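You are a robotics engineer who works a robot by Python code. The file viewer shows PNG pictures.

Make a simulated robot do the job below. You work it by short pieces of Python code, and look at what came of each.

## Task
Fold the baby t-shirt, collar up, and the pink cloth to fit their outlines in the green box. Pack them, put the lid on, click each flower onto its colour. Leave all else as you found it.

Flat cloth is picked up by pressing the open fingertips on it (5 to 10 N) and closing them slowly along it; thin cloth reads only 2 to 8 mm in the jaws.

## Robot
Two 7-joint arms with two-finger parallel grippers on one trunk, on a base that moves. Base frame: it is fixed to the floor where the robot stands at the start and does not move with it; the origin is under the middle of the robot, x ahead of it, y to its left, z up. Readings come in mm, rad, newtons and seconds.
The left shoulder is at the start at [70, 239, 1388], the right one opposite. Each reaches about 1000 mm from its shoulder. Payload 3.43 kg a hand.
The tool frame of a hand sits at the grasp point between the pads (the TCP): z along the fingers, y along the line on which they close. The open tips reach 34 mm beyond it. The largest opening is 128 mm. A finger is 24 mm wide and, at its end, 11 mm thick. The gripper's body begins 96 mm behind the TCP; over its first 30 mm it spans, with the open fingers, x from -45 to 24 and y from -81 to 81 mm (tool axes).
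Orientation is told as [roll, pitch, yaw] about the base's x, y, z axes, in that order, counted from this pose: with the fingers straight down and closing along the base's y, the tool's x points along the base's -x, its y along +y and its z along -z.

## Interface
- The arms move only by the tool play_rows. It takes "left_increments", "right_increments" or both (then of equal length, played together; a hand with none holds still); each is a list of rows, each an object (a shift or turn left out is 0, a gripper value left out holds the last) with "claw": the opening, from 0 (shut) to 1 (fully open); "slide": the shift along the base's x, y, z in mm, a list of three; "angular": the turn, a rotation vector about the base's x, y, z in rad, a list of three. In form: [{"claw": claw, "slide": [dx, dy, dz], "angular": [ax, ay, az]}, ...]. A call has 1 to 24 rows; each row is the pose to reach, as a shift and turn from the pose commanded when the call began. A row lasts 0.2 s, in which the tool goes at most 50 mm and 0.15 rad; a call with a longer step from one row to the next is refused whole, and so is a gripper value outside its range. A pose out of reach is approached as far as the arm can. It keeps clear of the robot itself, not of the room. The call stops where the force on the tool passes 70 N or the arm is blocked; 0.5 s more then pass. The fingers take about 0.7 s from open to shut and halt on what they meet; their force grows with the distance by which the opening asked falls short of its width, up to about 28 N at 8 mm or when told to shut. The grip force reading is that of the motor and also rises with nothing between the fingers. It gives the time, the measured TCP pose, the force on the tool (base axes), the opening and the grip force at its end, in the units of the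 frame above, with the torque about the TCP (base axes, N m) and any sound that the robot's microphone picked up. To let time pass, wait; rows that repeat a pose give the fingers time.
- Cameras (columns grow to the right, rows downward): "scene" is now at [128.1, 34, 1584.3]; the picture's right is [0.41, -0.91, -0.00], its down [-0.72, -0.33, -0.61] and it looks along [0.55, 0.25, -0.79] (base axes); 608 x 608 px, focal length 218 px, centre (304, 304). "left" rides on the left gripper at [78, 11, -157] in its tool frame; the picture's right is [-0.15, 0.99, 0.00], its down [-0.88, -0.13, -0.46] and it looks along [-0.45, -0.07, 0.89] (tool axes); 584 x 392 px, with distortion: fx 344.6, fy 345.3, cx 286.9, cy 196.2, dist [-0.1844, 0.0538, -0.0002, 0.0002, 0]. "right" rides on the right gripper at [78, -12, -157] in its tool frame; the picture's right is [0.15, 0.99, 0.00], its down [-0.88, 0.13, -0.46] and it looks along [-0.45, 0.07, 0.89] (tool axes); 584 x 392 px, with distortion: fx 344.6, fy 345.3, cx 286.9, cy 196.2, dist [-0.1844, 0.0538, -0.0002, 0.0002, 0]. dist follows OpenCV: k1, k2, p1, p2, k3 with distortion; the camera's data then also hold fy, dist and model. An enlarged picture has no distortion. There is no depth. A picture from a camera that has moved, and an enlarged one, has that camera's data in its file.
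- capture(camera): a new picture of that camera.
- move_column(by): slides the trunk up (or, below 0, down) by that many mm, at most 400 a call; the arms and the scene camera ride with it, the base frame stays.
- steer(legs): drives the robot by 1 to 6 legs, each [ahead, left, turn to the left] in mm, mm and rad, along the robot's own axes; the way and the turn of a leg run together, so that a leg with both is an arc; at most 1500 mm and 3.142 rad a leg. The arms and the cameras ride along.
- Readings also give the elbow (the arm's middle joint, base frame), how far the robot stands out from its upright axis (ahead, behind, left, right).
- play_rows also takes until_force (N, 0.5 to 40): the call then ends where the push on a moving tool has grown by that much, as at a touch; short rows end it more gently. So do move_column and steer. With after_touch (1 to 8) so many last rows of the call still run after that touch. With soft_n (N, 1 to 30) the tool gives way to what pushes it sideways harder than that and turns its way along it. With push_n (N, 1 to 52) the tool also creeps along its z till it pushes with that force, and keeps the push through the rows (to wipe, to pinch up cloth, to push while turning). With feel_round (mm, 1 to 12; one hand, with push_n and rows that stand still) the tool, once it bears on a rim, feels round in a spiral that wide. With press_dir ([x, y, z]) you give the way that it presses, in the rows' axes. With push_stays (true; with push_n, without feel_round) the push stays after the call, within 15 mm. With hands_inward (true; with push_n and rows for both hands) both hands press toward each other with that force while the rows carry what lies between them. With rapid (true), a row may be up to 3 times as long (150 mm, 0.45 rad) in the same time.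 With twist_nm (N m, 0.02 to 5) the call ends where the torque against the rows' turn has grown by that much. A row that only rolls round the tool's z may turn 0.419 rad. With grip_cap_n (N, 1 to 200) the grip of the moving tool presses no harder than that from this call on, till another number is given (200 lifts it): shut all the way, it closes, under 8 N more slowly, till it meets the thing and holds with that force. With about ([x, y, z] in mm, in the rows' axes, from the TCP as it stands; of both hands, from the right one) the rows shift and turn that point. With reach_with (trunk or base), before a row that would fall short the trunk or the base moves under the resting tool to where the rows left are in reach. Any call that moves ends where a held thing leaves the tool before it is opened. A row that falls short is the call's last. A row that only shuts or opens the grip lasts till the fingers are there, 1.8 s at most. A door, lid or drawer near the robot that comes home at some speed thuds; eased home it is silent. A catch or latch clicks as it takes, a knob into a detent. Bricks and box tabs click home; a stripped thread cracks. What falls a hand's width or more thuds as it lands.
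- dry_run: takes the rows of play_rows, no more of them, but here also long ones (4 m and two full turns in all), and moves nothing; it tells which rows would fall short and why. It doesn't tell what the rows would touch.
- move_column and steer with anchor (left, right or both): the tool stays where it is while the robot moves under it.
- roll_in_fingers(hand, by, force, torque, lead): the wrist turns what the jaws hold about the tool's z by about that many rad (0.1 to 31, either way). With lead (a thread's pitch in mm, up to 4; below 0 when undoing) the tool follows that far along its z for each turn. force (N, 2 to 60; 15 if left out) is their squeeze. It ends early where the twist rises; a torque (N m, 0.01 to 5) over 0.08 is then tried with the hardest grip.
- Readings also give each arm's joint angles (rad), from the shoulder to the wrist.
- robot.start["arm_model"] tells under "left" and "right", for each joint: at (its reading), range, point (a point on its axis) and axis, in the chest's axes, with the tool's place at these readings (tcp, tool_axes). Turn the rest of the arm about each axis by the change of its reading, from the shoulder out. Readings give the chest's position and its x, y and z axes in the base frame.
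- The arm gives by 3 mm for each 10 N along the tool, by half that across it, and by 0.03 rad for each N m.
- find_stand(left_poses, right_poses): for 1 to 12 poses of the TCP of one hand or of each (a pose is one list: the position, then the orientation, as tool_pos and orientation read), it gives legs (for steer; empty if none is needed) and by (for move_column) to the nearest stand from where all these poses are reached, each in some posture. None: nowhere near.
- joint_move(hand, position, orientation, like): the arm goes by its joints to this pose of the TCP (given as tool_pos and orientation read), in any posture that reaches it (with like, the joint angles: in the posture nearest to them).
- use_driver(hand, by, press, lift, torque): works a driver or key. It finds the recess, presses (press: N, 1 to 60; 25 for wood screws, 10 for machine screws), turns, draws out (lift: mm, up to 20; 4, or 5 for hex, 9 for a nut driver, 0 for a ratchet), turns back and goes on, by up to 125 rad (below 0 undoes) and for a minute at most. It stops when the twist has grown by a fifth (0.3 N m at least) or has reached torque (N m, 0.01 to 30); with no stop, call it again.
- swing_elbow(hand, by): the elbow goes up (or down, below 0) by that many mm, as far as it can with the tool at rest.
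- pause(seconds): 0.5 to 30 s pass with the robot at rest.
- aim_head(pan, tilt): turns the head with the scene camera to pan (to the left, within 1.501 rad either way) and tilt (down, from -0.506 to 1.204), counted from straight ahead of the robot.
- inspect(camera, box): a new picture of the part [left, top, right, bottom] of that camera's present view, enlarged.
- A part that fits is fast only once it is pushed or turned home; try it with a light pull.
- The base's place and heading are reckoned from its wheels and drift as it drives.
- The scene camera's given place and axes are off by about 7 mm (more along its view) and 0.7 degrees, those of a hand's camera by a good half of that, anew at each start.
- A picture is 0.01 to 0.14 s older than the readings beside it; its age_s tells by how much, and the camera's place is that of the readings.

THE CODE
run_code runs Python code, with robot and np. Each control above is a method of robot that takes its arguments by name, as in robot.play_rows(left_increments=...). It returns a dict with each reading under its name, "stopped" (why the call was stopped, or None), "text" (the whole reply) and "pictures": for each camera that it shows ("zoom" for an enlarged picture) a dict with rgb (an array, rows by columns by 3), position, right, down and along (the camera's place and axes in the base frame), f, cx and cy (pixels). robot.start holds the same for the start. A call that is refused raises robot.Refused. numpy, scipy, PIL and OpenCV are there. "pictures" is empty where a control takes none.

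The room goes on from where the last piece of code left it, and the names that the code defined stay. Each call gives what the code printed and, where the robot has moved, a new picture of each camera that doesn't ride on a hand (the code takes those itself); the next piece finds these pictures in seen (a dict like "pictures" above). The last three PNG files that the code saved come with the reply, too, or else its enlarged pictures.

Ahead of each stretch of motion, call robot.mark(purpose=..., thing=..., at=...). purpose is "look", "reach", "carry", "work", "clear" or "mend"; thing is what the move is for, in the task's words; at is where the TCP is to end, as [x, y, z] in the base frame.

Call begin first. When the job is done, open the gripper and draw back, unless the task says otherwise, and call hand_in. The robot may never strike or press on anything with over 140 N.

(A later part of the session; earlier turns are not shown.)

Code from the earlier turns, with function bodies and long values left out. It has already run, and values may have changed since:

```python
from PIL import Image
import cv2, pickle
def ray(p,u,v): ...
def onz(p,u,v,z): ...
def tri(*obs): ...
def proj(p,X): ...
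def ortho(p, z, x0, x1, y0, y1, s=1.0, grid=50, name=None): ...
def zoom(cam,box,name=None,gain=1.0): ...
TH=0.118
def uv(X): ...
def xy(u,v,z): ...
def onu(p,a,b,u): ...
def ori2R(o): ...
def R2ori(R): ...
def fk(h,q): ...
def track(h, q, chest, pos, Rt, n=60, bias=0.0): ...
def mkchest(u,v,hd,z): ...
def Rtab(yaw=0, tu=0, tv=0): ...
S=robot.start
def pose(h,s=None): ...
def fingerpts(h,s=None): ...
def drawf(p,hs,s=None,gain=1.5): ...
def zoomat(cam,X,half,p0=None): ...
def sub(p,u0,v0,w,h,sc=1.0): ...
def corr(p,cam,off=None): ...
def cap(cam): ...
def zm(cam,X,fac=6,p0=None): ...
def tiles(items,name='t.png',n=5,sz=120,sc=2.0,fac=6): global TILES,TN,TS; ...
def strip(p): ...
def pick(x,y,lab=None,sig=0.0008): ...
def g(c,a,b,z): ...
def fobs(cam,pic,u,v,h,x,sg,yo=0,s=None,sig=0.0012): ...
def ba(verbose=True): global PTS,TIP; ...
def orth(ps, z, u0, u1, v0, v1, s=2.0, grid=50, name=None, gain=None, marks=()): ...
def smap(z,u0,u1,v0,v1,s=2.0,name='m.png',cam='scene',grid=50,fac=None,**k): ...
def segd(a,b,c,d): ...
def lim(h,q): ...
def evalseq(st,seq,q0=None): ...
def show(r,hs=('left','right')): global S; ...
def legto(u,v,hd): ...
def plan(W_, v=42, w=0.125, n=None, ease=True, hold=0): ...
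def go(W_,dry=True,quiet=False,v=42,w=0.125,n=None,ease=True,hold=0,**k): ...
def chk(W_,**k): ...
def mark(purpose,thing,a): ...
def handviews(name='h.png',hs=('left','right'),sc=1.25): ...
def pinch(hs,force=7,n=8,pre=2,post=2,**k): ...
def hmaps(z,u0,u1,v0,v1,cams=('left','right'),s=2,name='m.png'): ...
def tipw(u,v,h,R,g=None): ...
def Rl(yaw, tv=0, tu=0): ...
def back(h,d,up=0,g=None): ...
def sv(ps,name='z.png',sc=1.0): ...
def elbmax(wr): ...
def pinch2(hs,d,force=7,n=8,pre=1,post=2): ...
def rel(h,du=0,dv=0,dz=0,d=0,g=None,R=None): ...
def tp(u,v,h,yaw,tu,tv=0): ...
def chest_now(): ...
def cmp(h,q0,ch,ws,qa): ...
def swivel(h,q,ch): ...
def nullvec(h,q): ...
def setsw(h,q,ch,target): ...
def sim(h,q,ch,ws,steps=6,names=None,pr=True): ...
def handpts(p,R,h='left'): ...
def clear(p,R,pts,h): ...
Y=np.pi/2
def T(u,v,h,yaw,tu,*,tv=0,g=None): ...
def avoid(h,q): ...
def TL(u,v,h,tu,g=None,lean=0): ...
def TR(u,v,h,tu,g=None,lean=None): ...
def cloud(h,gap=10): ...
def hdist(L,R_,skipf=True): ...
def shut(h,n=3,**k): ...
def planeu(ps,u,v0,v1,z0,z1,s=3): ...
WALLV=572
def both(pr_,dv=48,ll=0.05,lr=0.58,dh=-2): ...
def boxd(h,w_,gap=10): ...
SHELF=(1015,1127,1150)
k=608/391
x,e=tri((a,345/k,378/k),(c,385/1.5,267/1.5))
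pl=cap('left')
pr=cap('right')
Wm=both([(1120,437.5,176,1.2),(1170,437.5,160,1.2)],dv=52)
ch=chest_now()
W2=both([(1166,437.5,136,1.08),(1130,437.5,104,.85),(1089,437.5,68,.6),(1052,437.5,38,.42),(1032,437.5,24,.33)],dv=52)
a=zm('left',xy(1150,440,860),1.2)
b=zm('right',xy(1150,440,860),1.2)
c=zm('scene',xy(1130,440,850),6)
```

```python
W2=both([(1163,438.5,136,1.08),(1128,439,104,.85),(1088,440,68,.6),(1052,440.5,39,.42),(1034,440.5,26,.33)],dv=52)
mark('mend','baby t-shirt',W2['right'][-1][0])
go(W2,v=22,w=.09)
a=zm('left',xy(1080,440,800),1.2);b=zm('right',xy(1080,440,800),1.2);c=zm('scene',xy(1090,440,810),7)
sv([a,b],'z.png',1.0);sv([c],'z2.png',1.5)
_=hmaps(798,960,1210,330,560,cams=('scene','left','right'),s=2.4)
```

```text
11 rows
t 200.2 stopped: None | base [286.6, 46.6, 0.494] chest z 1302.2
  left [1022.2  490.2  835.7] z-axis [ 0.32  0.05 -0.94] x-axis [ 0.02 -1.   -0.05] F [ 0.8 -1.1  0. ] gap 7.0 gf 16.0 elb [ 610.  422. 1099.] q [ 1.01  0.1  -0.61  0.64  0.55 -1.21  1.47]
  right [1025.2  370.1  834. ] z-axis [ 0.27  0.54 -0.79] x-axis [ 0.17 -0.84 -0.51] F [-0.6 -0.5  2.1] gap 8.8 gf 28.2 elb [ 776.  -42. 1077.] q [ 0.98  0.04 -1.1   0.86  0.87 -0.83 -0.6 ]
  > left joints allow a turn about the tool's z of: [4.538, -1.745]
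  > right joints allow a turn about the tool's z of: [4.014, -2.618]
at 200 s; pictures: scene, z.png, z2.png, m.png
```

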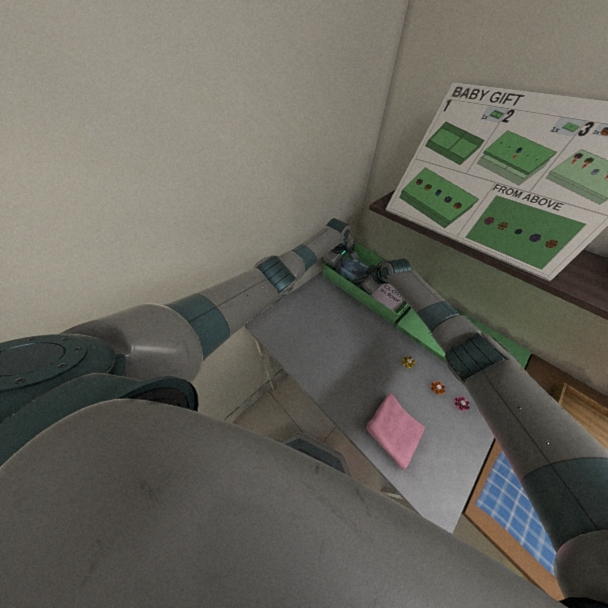

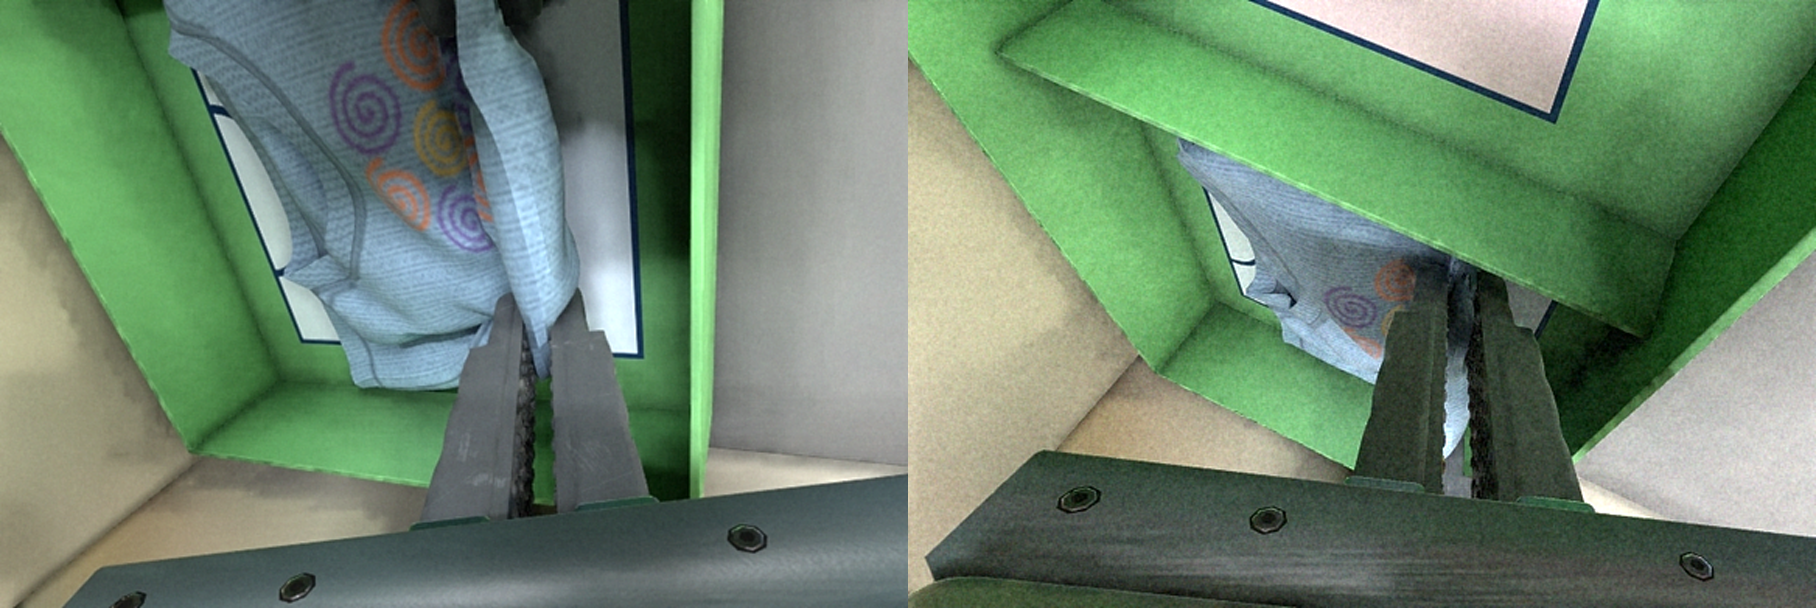

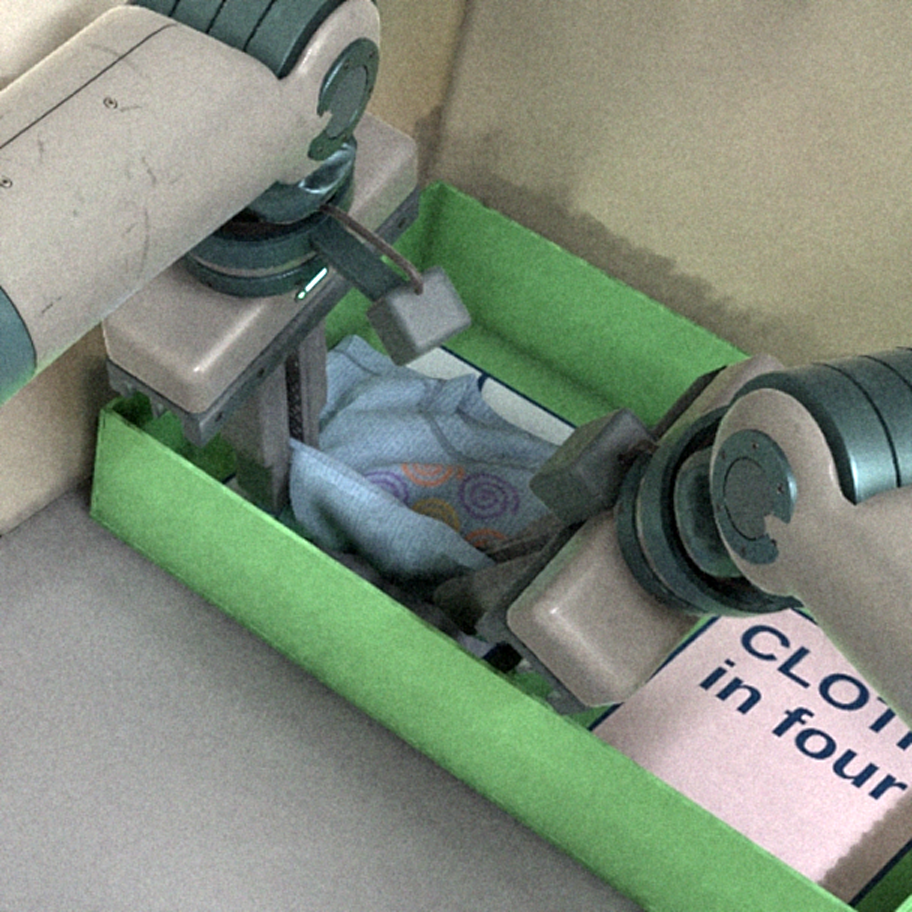

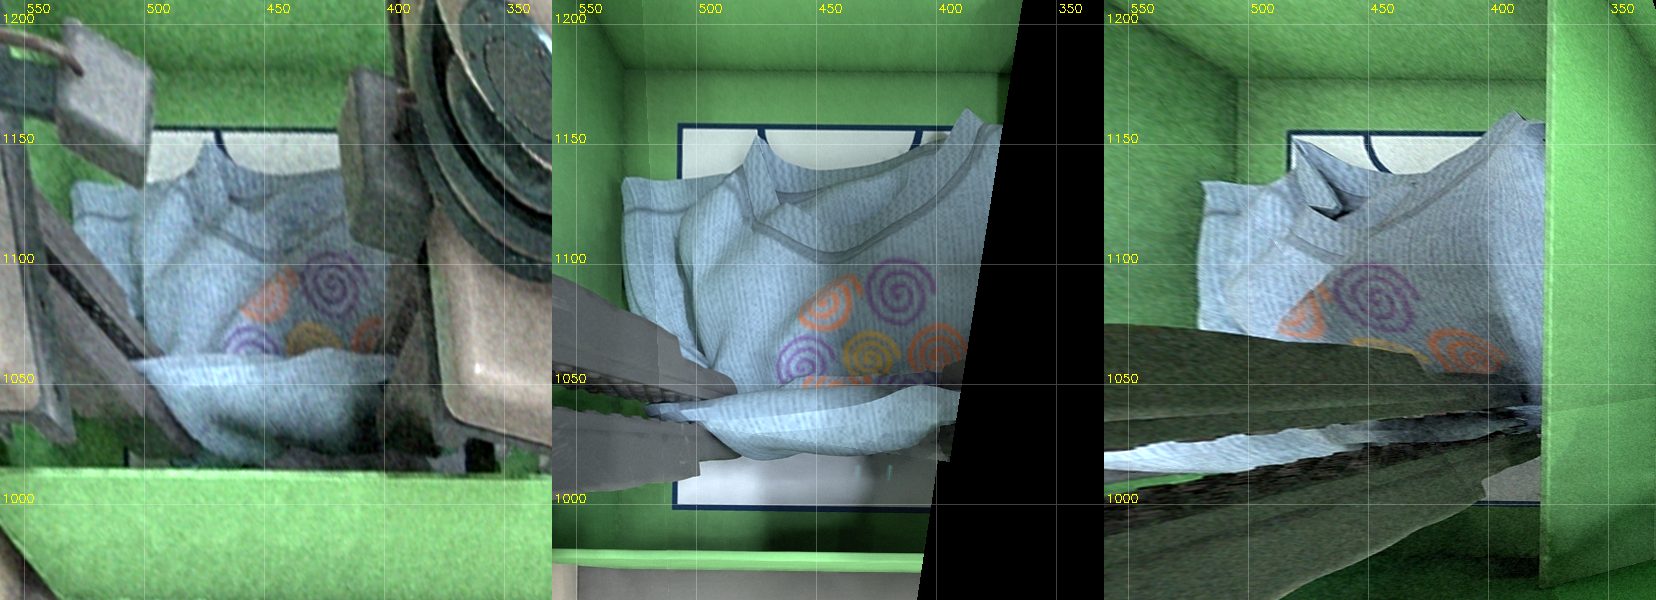

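```python
Wo={'left':[T(1033,492.5,28,Y,.29,tv=.05,g=50)],'right':[T(1035,389.5,31,Y,.29,tv=.58,g=50)]}
print(hdist(Wo['left'][0],Wo['right'][0]),boxd('left',Wo['left'][0],50),boxd('right',Wo['right'][0],50))
ch=chest_now()
for h in Wo: sim(h,S[h+'_joint angles'],ch,Wo[h])
mark('clear','baby t-shirt',Wo['right'][-1][0])
go(Wo,n=3,ease=False,hold=1)
a=zm('left',xy(1080,440,800),1.2);b=zm('right',xy(1080,440,800),1.2);c=zm('scene',xy(1090,440,810),7)
sv([a,b],'z.png',1.0);sv([c],'z2.png',1.5)
```

```text
39 10 12
0       e0/0.00 (4, 0.45) sw 0.59 elb [ 630.  410. 1123.] maxv 421 wr [ 956.  479. 1066.] shelf 23 wall 25 [ 1.08  0.06 -0.61  0.49  0.55 -1.19  1.42]
0       e0/0.00 (2, 0.42) sw 0.93 elb [ 778.  -31. 1084.] maxv -31 wr [ 970.  242. 1027.] shelf 47 wall 216 [ 1.    0.02 -1.07  0.78  0.95 -0.83 -0.67]
4 rows
t 202.2 stopped: None | base [286.6, 46.5, 0.494] chest z 1302.2
  left [1023.6  490.9  841.1] z-axis [ 0.29  0.05 -0.96] x-axis [ 0.01 -1.   -0.05] F [ 0.5 -0.3 -1.5] gap 50.4 gf 0.1 elb [ 621.  416. 1114.] q [ 1.05  0.08 -0.61  0.57  0.55 -1.23  1.45]
  right [1026.7  370.6  837.6] z-axis [ 0.24  0.55 -0.8 ] x-axis [ 0.16 -0.83 -0.53] F [-1.  -0.8 -0.1] gap 49.7 gf 0.1 elb [ 779.  -39. 1081.] q [ 0.99  0.03 -1.07  0.83  0.94 -0.84 -0.65]
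  > left joints allow a turn about the tool's z of: [4.538, -1.745]
  > right joints allow a turn about the tool's z of: [4.014, -2.443]
at 202 s; pictures: scene, z.png, z2.png
```

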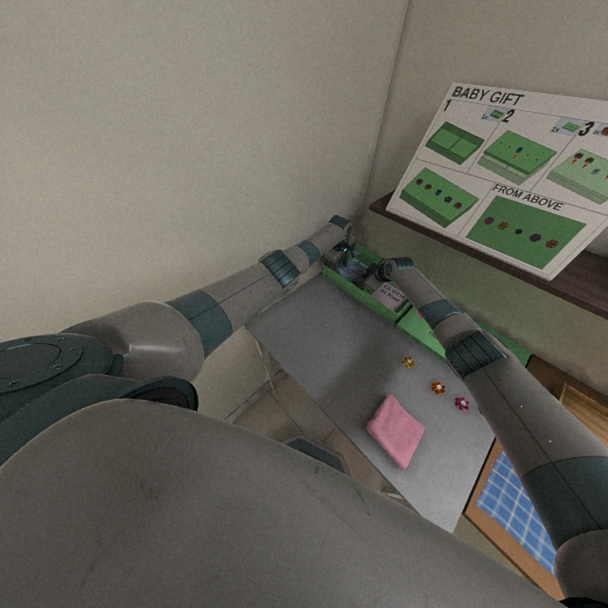

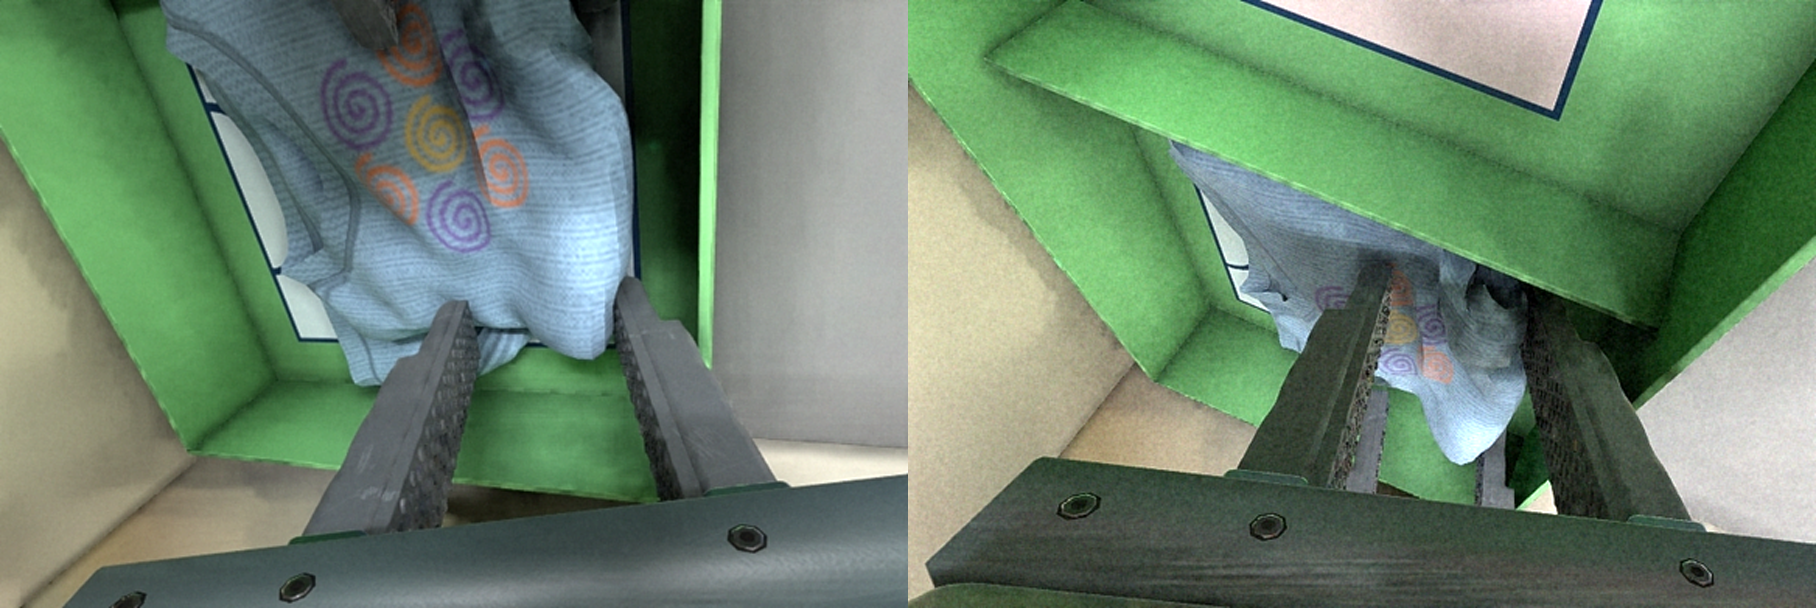

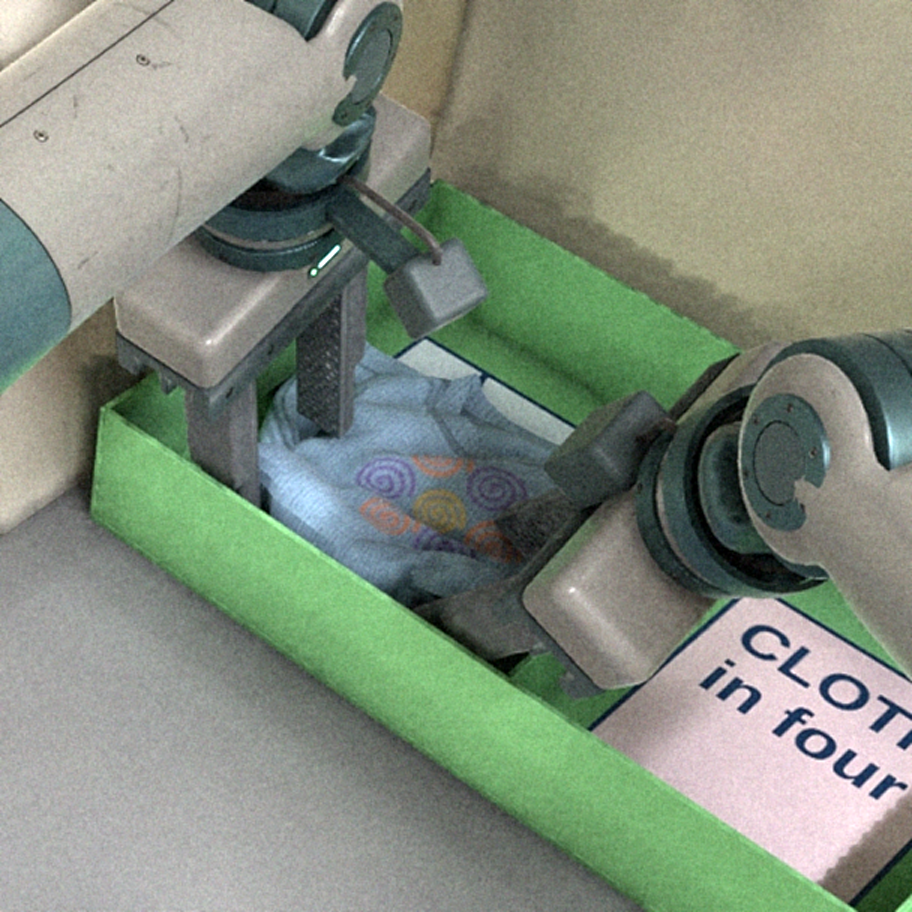

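```python
Wo={'left':[T(1031,497,50,Y,.29,tv=.06,g=56),T(1030,497,85,Y,.36,tv=.06,g=60),T(1040,492,118,Y,.5,tv=.06,g=60)],
    'right':[T(1033,378,52,Y,.29,tv=.58,g=56),T(1030,358,86,Y,.36,tv=.56,g=60),T(1040,340,120,Y,.52,tv=.5,g=60)]}
print([hdist(l,r) for l,r in zip(Wo['left'],Wo['right'])],[boxd(h,w_,w_[2]) for h in Wo for w_ in Wo[h]])
ch=chest_now()
for h in Wo: sim(h,S[h+'_joint angles'],ch,Wo[h])
mark('clear','baby t-shirt',Wo['right'][-1][0])
go(Wo,v=18)
a=zm('left',xy(1080,440,800),1.5);b=zm('right',xy(1080,440,800),1.5);c=zm('scene',xy(1090,440,810),7)
sv([a,b],'z.png',1.0);sv([c],'z2.png',1.5)
_=hmaps(795,960,1210,320,560,cams=('scene','left','right'),s=2.4)
```

```text
[51, 65, 69] [12, 19, 42, 14, 17, 42]
0       e0/0.00 (2, 0.5) sw 0.60 elb [ 622.  422. 1118.] maxv 422 wr [ 954.  481. 1088.] shelf 10 wall 23 [ 1.07  0.1  -0.61  0.6   0.55 -1.27  1.46]
1       e0/0.00 (2, 0.56) sw 0.60 elb [ 599.  445. 1098.] maxv 445 wr [ 935.  481. 1117.] shelf 11 wall 23 [ 1.01  0.16 -0.6   0.85  0.54 -1.35  1.53]
2       e0/0.00 (2, 0.61) sw 0.59 elb [ 578.  458. 1078.] maxv 458 wr [ 911.  476. 1134.] shelf 22 wall 28 [ 0.95  0.21 -0.57  1.04  0.53 -1.32  1.59]
0       e0/0.00 (2, 0.47) sw 0.94 elb [ 788.  -54. 1083.] maxv -41 wr [ 968.  230. 1048.] shelf 29 wall 228 [ 1.    0.07 -1.07  0.91  0.92 -0.89 -0.6 ]
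1       e0/0.00 (2, 0.56) sw 0.98 elb [ 799.  -88. 1083.] maxv -60 wr [ 949.  215. 1080.] shelf 19 wall 245 [ 1.    0.16 -1.1   1.13  0.81 -0.97 -0.46]
2       e0/0.00 (2, 0.61) sw 1.03 elb [ 807. -107. 1089.] maxv -92 wr [ 922.  211. 1106.] shelf 20 wall 255 [ 1.01  0.21 -1.14  1.29  0.62 -1.05 -0.33]
7 rows
t 204.7 stopped: None | base [286.6, 46.5, 0.494] chest z 1303.4
  left [1023.7  489.7  927.5] z-axis [ 0.48  0.05 -0.88] x-axis [ 0.03 -1.   -0.04] F [ 0.3 -0.3 -1.5] gap 60.5 gf 0.0 elb [ 574.  461. 1078.] q [ 0.94  0.22 -0.58  1.07  0.54 -1.33  1.6 ]
  right [1025.4  323.4  926.7] z-axis [ 0.43  0.48 -0.77] x-axis [ 0.23 -0.88 -0.42] F [-0.3 -0.4  0.3] gap 59.8 gf 0.1 elb [ 808. -111. 1093.] q [ 1.02  0.22 -1.15  1.31  0.62 -1.06 -0.31]
  > left joints allow a turn about the tool's z of: [4.887, -2.094]
  > right joints allow a turn about the tool's z of: [3.142, -3.84]
at 205 s; pictures: scene, z.png, z2.png, m.png
```

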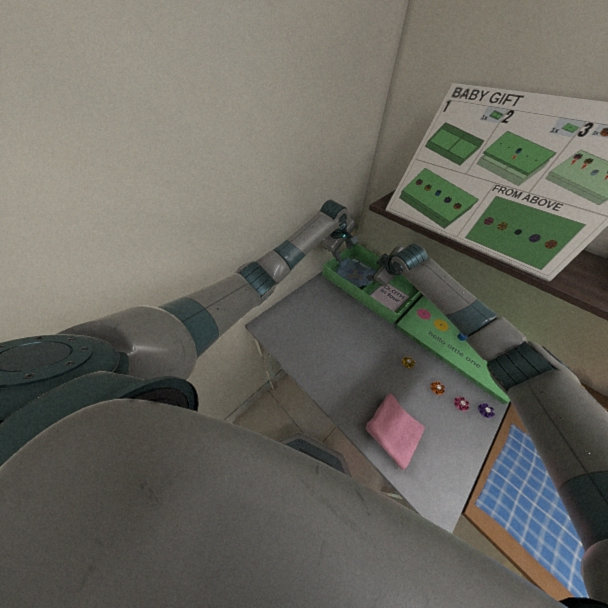

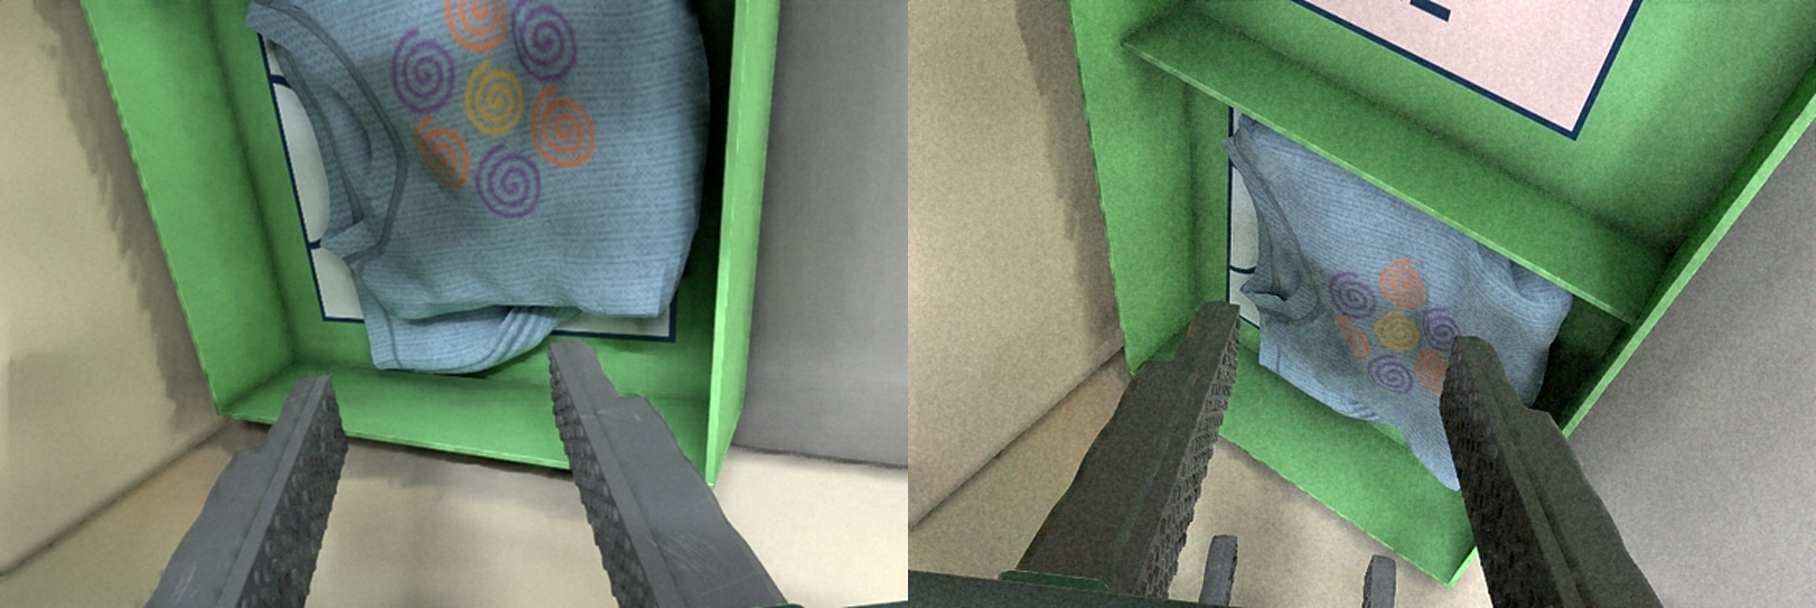

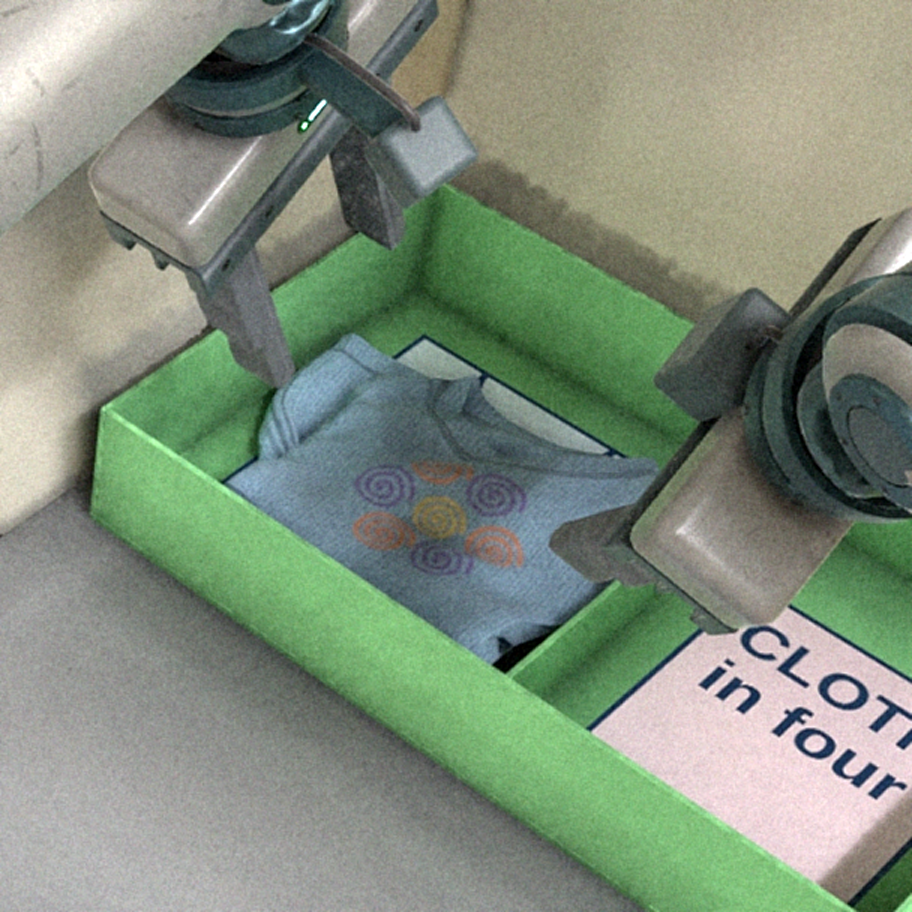

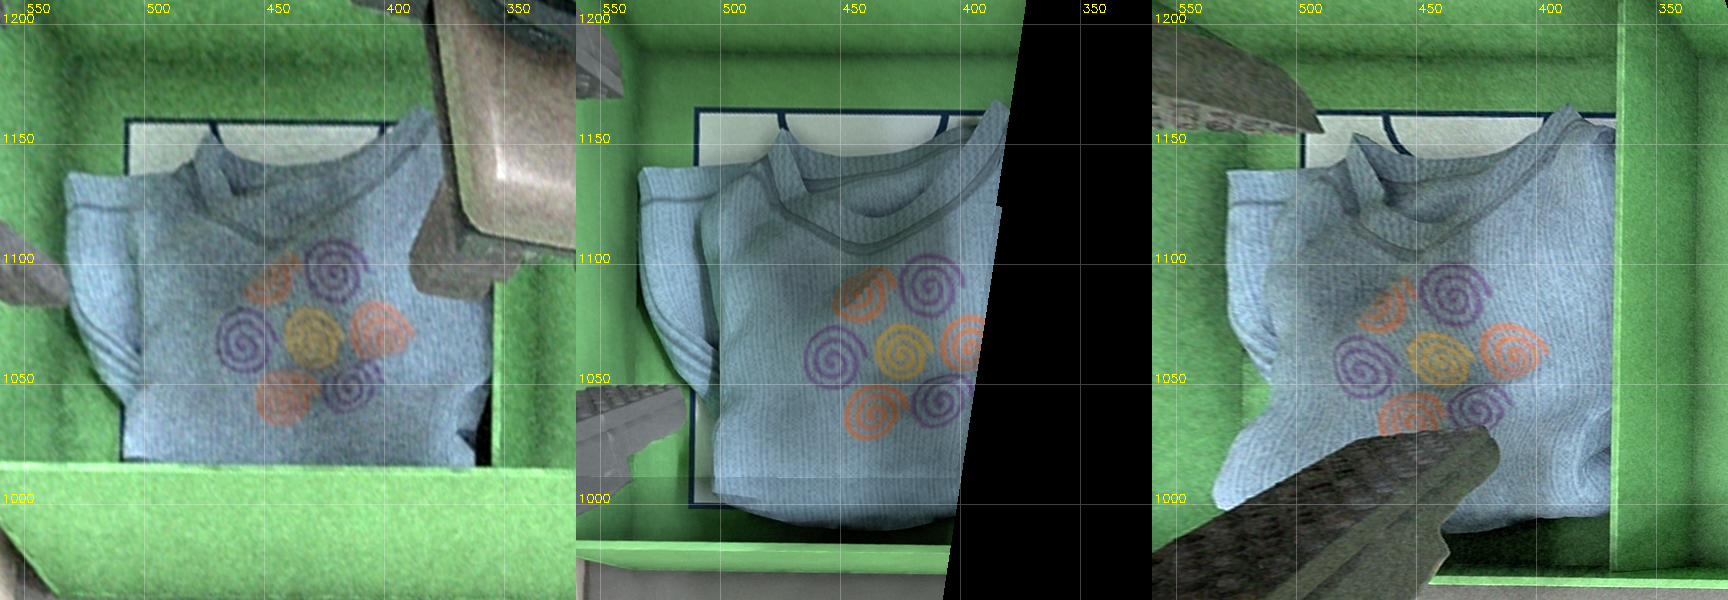

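```python
print(S['stands out'],S['trunk travel left (down, up)'],S['chest position'])
print({k:v for k,v in robot.start.items() if 'tool_pos' in k or 'orient' in k or 'joint angles' in k or 'elbow' in k})
c_,Rc_=chest_now();p,R,pts,ax=fk('left',S['left_joint angles']);print(np.round([uv(Rc_@x+c_) for x in pts]))
```

```text
[910.0, 300.0, 400.0, 390.0] [-783.0, 157.0] [290.9, 49.6, 1303.4]
{'left_tool_pos': [500.9, 373.2, 964.7], 'left_orientation': [0.0, 0.003, 0.0], 'left_joint angles': [0.386, 0.789, -0.412, 1.967, 0.922, -1.904, 0.599], 'left_elbow': [215.0, 534.0, 1111.0], 'right_tool_pos': [571.4, -188.8, 944.6], 'right_orientation': [0.0, 0.002, 0.0], 'right_joint angles': [0.819, 0.576, -1.031, 1.766, -2.164, 1.737, -2.176], 'right_elbow': [355.0, -450.0, 1145.0]}
[[ 297.  190. 1304.]
 [ 269.  261. 1304.]
 [ 354.  324. 1230.]
 [ 575.  461. 1078.]
 [ 686.  478. 1079.]
 [ 908.  475. 1138.]
 [ 934.  478. 1089.]]
at 205 s; pictures: none, as the robot has not moved
```

```python
ch=chest_now()
WR=[((930,235,955),Rtab(1.5,.5,.45),60),((810,40,985),Rtab(1.35,.42,.3),60),((720,-140,1000),Rtab(1.2,.35,.15),60)]
qr=sim('right',S['right_joint angles'],ch,WR)
st=(320,40,-0.1)
u0,v0,_=uv(np.r_[S['robot x, y, heading'][:2],0]);h0=S['robot x, y, heading'][2]-TH;print(u0,v0,h0,legto(*st))
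q=np.array(S['left_joint angles']);p,R=pose('left')
for t in np.linspace(0,1,7)[1:]:
    c_=mkchest(u0+5+(st[0]-u0)*t,v0+(st[1]-v0)*t,h0+(st[2]-h0)*t,1303)
    q,e1,e2,pts=track('left',q,c_,p,R);print(round(t,2),q.round(2),uv(pts[3]).round(),'sw %.2f'%swivel('left',q,c_))
ch2=c_;q2=q
pr_,Rr_,pts,_=fk('right',qr);print('right after',uv(ch2[1]@pr_+ch2[0]).round(),uv(ch2[1]@pts[3]+ch2[0]).round())
q=sim('left',q2,ch2,[T(1100,510,70,Y,.35,tv=.1),T(1122,520,30,Y,.15,tv=.12),T(1122,520,8,Y,.12,tv=.12),T(1158,495,16,Y,.3,tv=.05),T(1075,470,50,Y,.2),T(1075,470,20,Y,.1)])
```

```text
0       e0/0.00 (6, 0.65) sw 1.04 elb [ 803. -197. 1070.] maxv -127 wr [ 828.  132. 1142.] shelf 23 wall 333 [ 0.92  0.4  -1.13  1.82  0.56 -1.36 -0.05]
1       e0/0.00 (4, 0.07) sw 1.12 elb [ 771. -343. 1076.] maxv -222 wr [ 718.  -30. 1191.] shelf 86 wall 501 [ 0.78  0.73 -1.02  2.44  0.68 -1.73  0.29]
2       e116/0.31 (4, 0.0) sw 1.52 elb [ 678. -524. 1183.] maxv -367 wr [ 728. -189. 1180.] shelf 178 wall 656 [ 0.54  1.26 -0.88  2.51  0.82 -1.64  0.53]
290.08128031359263 12.436270004584433 0.376 [33.743680270331154, 23.40633985028732, -0.476]
0.17 [ 0.88  0.32 -0.54  1.17  0.55 -1.37  1.63] [ 581.  475. 1064.] sw 0.62
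0.33 [ 0.81  0.42 -0.49  1.29  0.56 -1.41  1.68] [ 584.  492. 1051.] sw 0.65
0.5 [ 0.73  0.52 -0.43  1.4   0.58 -1.44  1.73] [ 588.  508. 1042.] sw 0.69
0.67 [ 0.64  0.61 -0.36  1.5   0.61 -1.46  1.78] [ 591.  524. 1037.] sw 0.74
0.83 [ 0.54  0.71 -0.29  1.59  0.64 -1.47  1.83] [ 594.  540. 1036.] sw 0.79
1.0 [ 0.42  0.8  -0.2   1.67  0.67 -1.46  1.89] [ 597.  557. 1040.] sw 0.86
right after [ 684. -388.  960.] [ 423. -614. 1183.]
0       e0/0.00 (6, 0.57) sw 0.79 elb [ 674.  508. 1058.] maxv 550 wr [1008.  483. 1102.] shelf -36 wall -1 [ 0.67  0.68 -0.34  1.24  0.61 -1.44  1.73]
1       e0/0.00 (6, 0.59) sw 0.73 elb [ 747.  451. 1101.] maxv 501 wr [1082.  488. 1075.] shelf -33 wall 13 [ 0.91  0.55 -0.45  0.73  0.57 -1.41  1.54]
2       e0/0.00 (4, 0.54) sw 0.72 elb [ 761.  434. 1110.] maxv 449 wr [1090.  488. 1054.] shelf -13 wall 13 [ 0.96  0.51 -0.47  0.57  0.56 -1.35  1.49]
3       e0/0.00 (4, 0.67) sw 0.69 elb [ 744.  442. 1090.] maxv 442 wr [1078.  481. 1054.] shelf 0 wall 23 [ 0.89  0.52 -0.41  0.71  0.6  -1.24  1.53]
4       e0/0.00 (6, 0.45) sw 0.75 elb [ 686.  492. 1056.] maxv 492 wr [1021.  470. 1095.] shelf -30 wall 15 [ 0.7   0.64 -0.35  1.19  0.7  -1.56  1.7 ]
5       e0/0.00 (6, 0.45) sw 0.74 elb [ 710.  470. 1065.] maxv 489 wr [1048.  470. 1069.] shelf -25 wall 37 [ 0.77  0.59 -0.39  0.99  0.69 -1.56  1.63]
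at 205 s; pictures: none, as the robot has not moved
```

```python
def clear(p,R,pts,h):
    def ds(X): return np.sqrt(np.clip(SHELF[0]-X[...,0],0,None)**2+np.clip(SHELF[1]-X[...,2],0,None)**2+np.clip(X[...,1]-423,0,None)**2)
    hp=handpts(p,R,h);arm=uv(np.array([pts[5]+(pts[3]-pts[5])*t for t in np.linspace(0,1,12)]+[pts[6]]))
    return min(ds(hp).min(),(ds(arm)-62).min()),min(WALLV-hp[:,1].max(),WALLV-arm[:,1].max()-65)
def Tc(u,v,z,yaw,tu,tv=0,g=None): return ((u,v,z),Rtab(yaw,tu,tv),g)
seq=[T(1095,505,65,Y,.36,tv=.08),T(1122,520,30,Y,.17,tv=.12),T(1122,520,8,Y,.14,tv=.12),T(1158,497,18,Y,.3,tv=.05),T(1075,490,50,Y,.25),T(1075,490,15,Y,.12),T(1030,470,110,Y,.5),
 T(800,220,130,Y,.25),T(600,-25,60,Y,0),T(600,-25,3,Y,0),T(620,-15,170,Y,.4),T(960,230,190,Y,.9),T(1140,255,105,Y,1.0),T(1045,255,18,Y,.45),T(1010,200,130,Y,.6),
 Tc(1040,-20,900,.3,.75),Tc(1080,-40,822,0,.75),Tc(1080,-40,905,0,.75),Tc(1081,354,905,0,.75),Tc(1081,354,870,0,.75),Tc(1000,300,950,0,.75),
 Tc(868,49,810,0,.75),Tc(1081,430,880,0,.75,.15),Tc(857,-61,810,0,.75),Tc(1081,207,880,0,.75),Tc(863,-135,810,0,.75,.3),Tc(1081,501,880,0,.75,.3),Tc(897,-193,810,0,.75),Tc(1081,278,880,0,.75)]
for st,z in (((320,40,-.1),1303),):
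    q=setsw('left',S['left_joint angles'],ch,0.2);print('after swing',q.round(2),uv(track('left',q,ch,p,R)[3][3]).round())
    for t in np.linspace(0,1,7)[1:]:
        c_=mkchest(u0+5+(st[0]-u0)*t,v0+(st[1]-v0)*t,h0+(st[2]-h0)*t,1303+(z-1303)*t)
        q,e1,e2,pts=track('left',q,c_,p,R)
    print(st,q.round(2),uv(pts[3]).round(),'sw %.2f'%swivel('left',q,c_))
    sim('left',q,c_,seq)
Image.fromarray(cv2.resize(robot.start['pictures']['scene']['rgb'],None,fx=1.8,fy=1.8)).save('z.png')
```

```text
after swing [ 0.88  0.05 -0.21  1.07  0.25 -1.42  1.39] [ 591.  402. 1057.]
(320, 40, -0.1) [ 0.42  0.46  0.2   1.67  0.37 -1.67  1.52] [618. 447. 969.] sw 0.34
0       e0/0.00 (6, 0.44) sw 0.33 elb [ 678.  434. 1007.] maxv 446 wr [1000.  483. 1097.] shelf 7 wall 19 [ 0.61  0.45  0.08  1.27  0.3  -1.56  1.46]
1       e0/0.00 (6, 0.53) sw 0.32 elb [ 746.  416. 1074.] maxv 432 wr [1077.  488. 1074.] shelf 8 wall 13 [ 0.85  0.43 -0.03  0.77  0.21 -1.48  1.4 ]
2       e0/0.00 (4, 0.59) sw 0.31 elb [ 757.  409. 1086.] maxv 415 wr [1085.  488. 1053.] shelf 14 wall 13 [ 0.9   0.42 -0.05  0.63  0.2  -1.41  1.38]
3       e0/0.00 (4, 0.67) sw 0.27 elb [ 750.  406. 1073.] maxv 409 wr [1078.  483. 1056.] shelf 18 wall 21 [ 0.86  0.4   0.01  0.71  0.26 -1.31  1.37]
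4       e0/0.00 (6, 0.35) sw 0.32 elb [ 685.  433. 1012.] maxv 433 wr [1008.  490. 1092.] shelf 14 wall 17 [ 0.63  0.45  0.09  1.21  0.35 -1.65  1.43]
5       e0/0.00 (6, 0.38) sw 0.32 elb [ 712.  423. 1035.] maxv 431 wr [1043.  490. 1063.] shelf 16 wall 17 [ 0.72  0.43  0.03  0.97  0.32 -1.63  1.4 ]
6       e0/0.00 (6, 0.33) sw 0.32 elb [608. 439. 960.] maxv 439 wr [ 901.  470. 1127.] shelf 13 wall 37 [ 0.39  0.44  0.22  1.71  0.4  -1.68  1.52]
7       e0/0.00 (6, 0.0) sw 0.95 elb [ 636.  507. 1022.] maxv 507 wr [ 733.  220. 1172.] shelf 45 wall 0 [ 0.54  0.69 -0.75  2.4   0.77 -2.01  2.78]
8       e75/0.35 (6, 0.0) sw 0.43 elb [587. 242. 912.] maxv 486 wr [ 594.  -23. 1121.] shelf 210 wall 265 [ 0.39  0.04 -1.16  2.27  0.49 -2.01  3.  ]
9       e31/0.14 (6, 0.0) sw 0.41 elb [560. 273. 900.] maxv 273 wr [ 599.  -25. 1055.] shelf 352 wall 234 [ 0.31  0.11 -1.18  2.15  0.39 -2.01  3.  ]
10      e209/0.80 (4, 0.0) sw 0.45 elb [607. 120. 951.] maxv 261 wr [ 497.  -21. 1238.] shelf 365 wall 387 [ 0.51 -0.24 -1.31  2.51  0.07 -2.01  3.  ]
11      e0/0.00 (7, 0.18) sw 1.20 elb [ 650.  547. 1074.] maxv 547 wr [ 749.  230. 1138.] shelf 107 wall -40 [ 0.68  0.83 -1.02  2.32  0.17 -1.55  2.82]
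12      e0/0.00 (7, 0.25) sw 1.20 elb [ 681.  500. 1057.] maxv 545 wr [ 913.  255. 1031.] shelf 59 wall 7 [ 0.73  0.7  -1.04  1.66  0.07 -1.    2.75]
13      e0/0.00 (7, 0.47) sw 1.25 elb [ 696.  499. 1075.] maxv 505 wr [ 928.  255. 1041.] shelf 61 wall 8 [ 0.8   0.7  -1.1   1.62  0.64 -1.25  2.53]
14      e0/0.00 (7, 0.27) sw 1.19 elb [ 708.  500. 1090.] maxv 504 wr [ 858.  200. 1133.] shelf 47 wall 7 [ 0.85  0.71 -1.09  1.98  0.52 -1.51  2.73]
15      e0/0.00 (6, 0.62) sw 1.40 elb [ 804.  305. 1128.] maxv 470 wr [ 879.  -20. 1073.] shelf 36 wall 202 [ 1.14  0.25 -1.59  1.55  0.4  -1.39  1.86]
16      e0/0.00 (2, 0.52) sw 1.50 elb [ 799.  253. 1114.] maxv 298 wr [919. -40. 995.] shelf 79 wall 254 [ 1.12  0.12 -1.71  1.21  0.4  -1.13  1.59]
17      e0/0.00 (2, 0.57) sw 1.51 elb [ 818.  272. 1158.] maxv 272 wr [ 919.  -40. 1078.] shelf 45 wall 235 [ 1.23  0.17 -1.67  1.38  0.49 -1.27  1.56]
18      e0/0.00 (4, 0.82) sw 1.77 elb [ 703.  575. 1212.] maxv 575 wr [ 920.  354. 1078.] shelf 44 wall -68 [ 1.24  0.96 -1.72  1.69  0.52 -0.84  1.35]
19      e0/0.00 (3, 0.84) sw 1.79 elb [ 705.  567. 1194.] maxv 574 wr [ 920.  354. 1043.] shelf 48 wall -60 [ 1.18  0.93 -1.73  1.63  0.46 -0.79  1.39]
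20      e0/0.00 (4, 0.48) sw 1.71 elb [ 692.  588. 1221.] maxv 588 wr [ 839.  300. 1123.] shelf 67 wall -81 [ 1.26  1.   -1.7   2.04  0.46 -1.12  1.48]
21      e0/0.00 (6, 0.42) sw 1.40 elb [ 751.  376. 1059.] maxv 563 wr [707.  49. 983.] shelf 112 wall 131 [ 0.94  0.4  -1.78  1.95  0.12 -1.59  1.83]
22      e0/0.00 (3, 0.79) sw 1.84 elb [ 692.  584. 1211.] maxv 584 wr [ 922.  395. 1051.] shelf 58 wall -77 [ 1.23  0.99 -1.78  1.61  0.46 -0.86  1.38]
23      e0/0.00 (6, 0.35) sw 1.29 elb [ 757.  266. 1046.] maxv 564 wr [696. -61. 983.] shelf 95 wall 241 [ 0.94  0.14 -1.77  1.76  0.17 -1.65  1.85]
24      e0/0.00 (4, 0.86) sw 1.66 elb [ 764.  482. 1172.] maxv 482 wr [ 920.  207. 1053.] shelf 59 wall 25 [ 1.2   0.68 -1.7   1.66  0.43 -1.05  1.5 ]
25      e0/0.00 (6, 0.18) sw 1.26 elb [ 733.  122. 1059.] maxv 440 wr [ 709. -205.  975.] shelf 95 wall 385 [ 0.95 -0.2  -1.77  1.31  0.33 -1.82  1.83]
26      e0/0.00 (3, 0.76) sw 1.88 elb [ 684.  593. 1215.] maxv 593 wr [ 927.  431. 1045.] shelf 58 wall -86 [ 1.24  1.02 -1.8   1.54  0.44 -0.91  1.37]
27      e0/0.00 (2, 0.23) sw 1.28 elb [ 745.  134. 1067.] maxv 562 wr [ 736. -193.  983.] shelf 89 wall 373 [ 0.98 -0.17 -1.75  1.3   0.27 -1.5   1.79]
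28      e0/0.00 (3, 0.82) sw 1.74 elb [ 738.  528. 1189.] maxv 528 wr [ 920.  278. 1053.] shelf 59 wall -21 [ 1.22  0.81 -1.74  1.67  0.45 -0.93  1.47]
at 205 s; pictures: z.png
```

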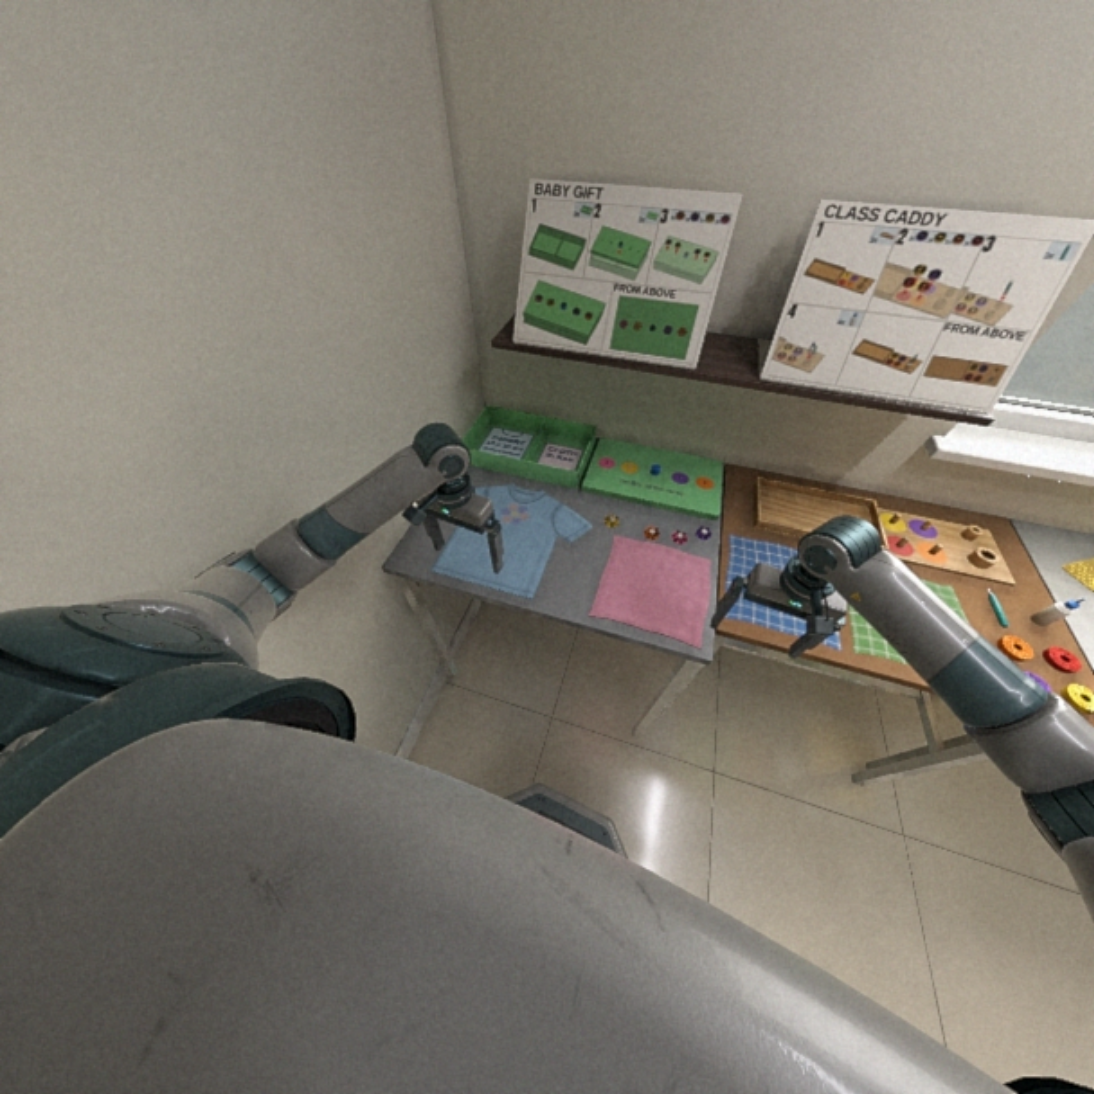

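```python
for z in (1303,1220,1150):
    print('chest',z)
    c_=(np.r_[ch[0][:2],z],ch[1]);q=np.array(S['left_joint angles'])
    for zz in np.linspace(1303,z,4): q=track('left',q,(np.r_[ch[0][:2],zz],ch[1]),p,R)[0]
    print(q.round(2),uv(track('left',q,c_,p,R)[3][3]).round())
    for t1,t2 in ((.6,.7),(.7,.78)):
        ws=[T(1135,520,45,Y,t1,tv=.12),T(1137,520,15,Y,t1,tv=.12),T(1165,492,16,Y,t2,tv=.05)]
        print([boxd('left',w_,0) for w_ in ws]);sim('left',q,c_,ws)
```

```text
chest 1303
[ 0.95  0.21 -0.58  1.04  0.54 -1.32  1.59] [ 578.  459. 1080.]
[6, 6, 8]
0       e1072/3.06 (2, 0.0) sw -2.22 elb [ 608.  194. 1559.] maxv 450 wr [ 895.  176. 1737.] shelf 35 wall 23 [ 2.22 -0.4  -0.62  0.03  2.5  -1.71 -1.1 ]
1       e33/1.89 (7, 0.0) sw 1.59 elb [ 648.  390. 1147.] maxv 392 wr [ 949.  482. 1024.] shelf -45 wall 19 [ 1.2   0.04 -1.61  0.2   1.57 -0.56 -3.  ]
2       e41/2.02 (7, 0.0) sw 1.43 elb [ 647.  383. 1140.] maxv 389 wr [ 948.  471. 1012.] shelf 75 wall 35 [ 1.17  0.02 -1.45  0.2   1.58 -0.47 -3.  ]
[6, 3, 8]
0       e25/0.01 (4, 0.38) sw 1.51 elb [ 632.  426. 1142.] maxv 451 wr [ 943.  480. 1021.] shelf 44 wall 21 [ 1.19  0.13 -1.53  0.41  1.27 -0.52  1.65]
1       e84/0.14 (4, 0.15) sw 1.66 elb [ 643.  367. 1120.] maxv 429 wr [939. 445. 976.] shelf 83 wall 23 [ 1.14 -0.01 -1.7   0.19  1.86 -0.46  1.19]
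2       e118/0.19 (4, 0.0) sw -2.01 elb [ 661.  318. 1137.] maxv 441 wr [953. 402. 988.] shelf 91 wall 42 [ 1.14 -0.14 -1.2   0.03  1.79 -0.42  0.76]
chest 1220
[ 1.03  0.23 -0.56  1.13  0.57 -1.48  1.62] [ 591.  472. 1028.]
[6, 6, 8]
0       e1/0.00 (4, 0.14) sw 2.60 elb [ 668.  388. 1123.] maxv 464 wr [ 982.  487. 1046.] shelf 35 wall 13 [ 1.28 -0.02 -0.55  0.17  0.56 -0.81  1.33]
1       e19/0.02 (4, 0.09) sw -1.40 elb [ 665.  378. 1100.] maxv 381 wr [ 972.  487. 1009.] shelf 50 wall 15 [ 1.3  -0.01 -1.76  0.12  1.77 -0.68  1.35]
2       e142/0.26 (4, 0.0) sw -1.72 elb [ 677.  308. 1095.] maxv 398 wr [988. 390. 989.] shelf 71 wall 42 [ 1.26 -0.17 -1.48  0.03  1.89 -0.64  0.93]
[6, 3, 8]
0       e0/0.00 (2, 0.48) sw 0.55 elb [ 632.  419. 1054.] maxv 466 wr [ 962.  488. 1030.] shelf 44 wall 13 [ 1.11  0.08 -0.56  0.56  0.5  -0.88  1.47]
1       e0/0.00 (4, 0.34) sw 0.53 elb [ 643.  404. 1065.] maxv 417 wr [ 964.  488. 1000.] shelf 70 wall 13 [ 1.14  0.03 -0.55  0.38  0.53 -0.75  1.4 ]
2       e13/0.01 (4, 0.03) sw -1.88 elb [ 667.  361. 1093.] maxv 399 wr [966. 474. 982.] shelf 90 wall 31 [ 1.25 -0.04 -1.29  0.06  1.53 -0.52  1.14]
chest 1150
[ 1.12  0.23 -0.54  1.16  0.6  -1.59  1.63] [605. 478. 992.]
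[6, 6, 8]
0       e0/0.00 (2, 0.46) sw 0.56 elb [ 653.  419. 1038.] maxv 471 wr [ 984.  488. 1046.] shelf 35 wall 13 [ 1.24  0.06 -0.57  0.51  0.52 -1.07  1.46]
1       e0/0.00 (4, 0.35) sw 0.55 elb [ 658.  406. 1041.] maxv 417 wr [ 986.  488. 1016.] shelf 50 wall 13 [ 1.25  0.03 -0.57  0.39  0.53 -0.97  1.42]
2       e1/0.00 (4, 0.14) sw 2.67 elb [ 673.  383. 1067.] maxv 404 wr [ 990.  478. 1002.] shelf 70 wall 26 [ 1.31 -0.04 -0.5   0.17  0.63 -0.77  1.27]
[6, 3, 8]
0       e0/0.00 (2, 0.52) sw 0.56 elb [630. 436. 996.] maxv 473 wr [ 962.  488. 1030.] shelf 44 wall 13 [ 1.14  0.12 -0.56  0.72  0.5  -1.05  1.52]
1       e0/0.00 (2, 0.5) sw 0.55 elb [632. 428. 992.] maxv 435 wr [ 964.  488. 1000.] shelf 70 wall 13 [ 1.13  0.1  -0.56  0.65  0.5  -0.97  1.5 ]
2       e0/0.00 (2, 0.44) sw 0.51 elb [ 645.  409. 1004.] maxv 426 wr [975. 479. 988.] shelf 90 wall 26 [ 1.16  0.04 -0.52  0.51  0.58 -0.83  1.4 ]
at 205 s; pictures: none, as the robot has not moved
```

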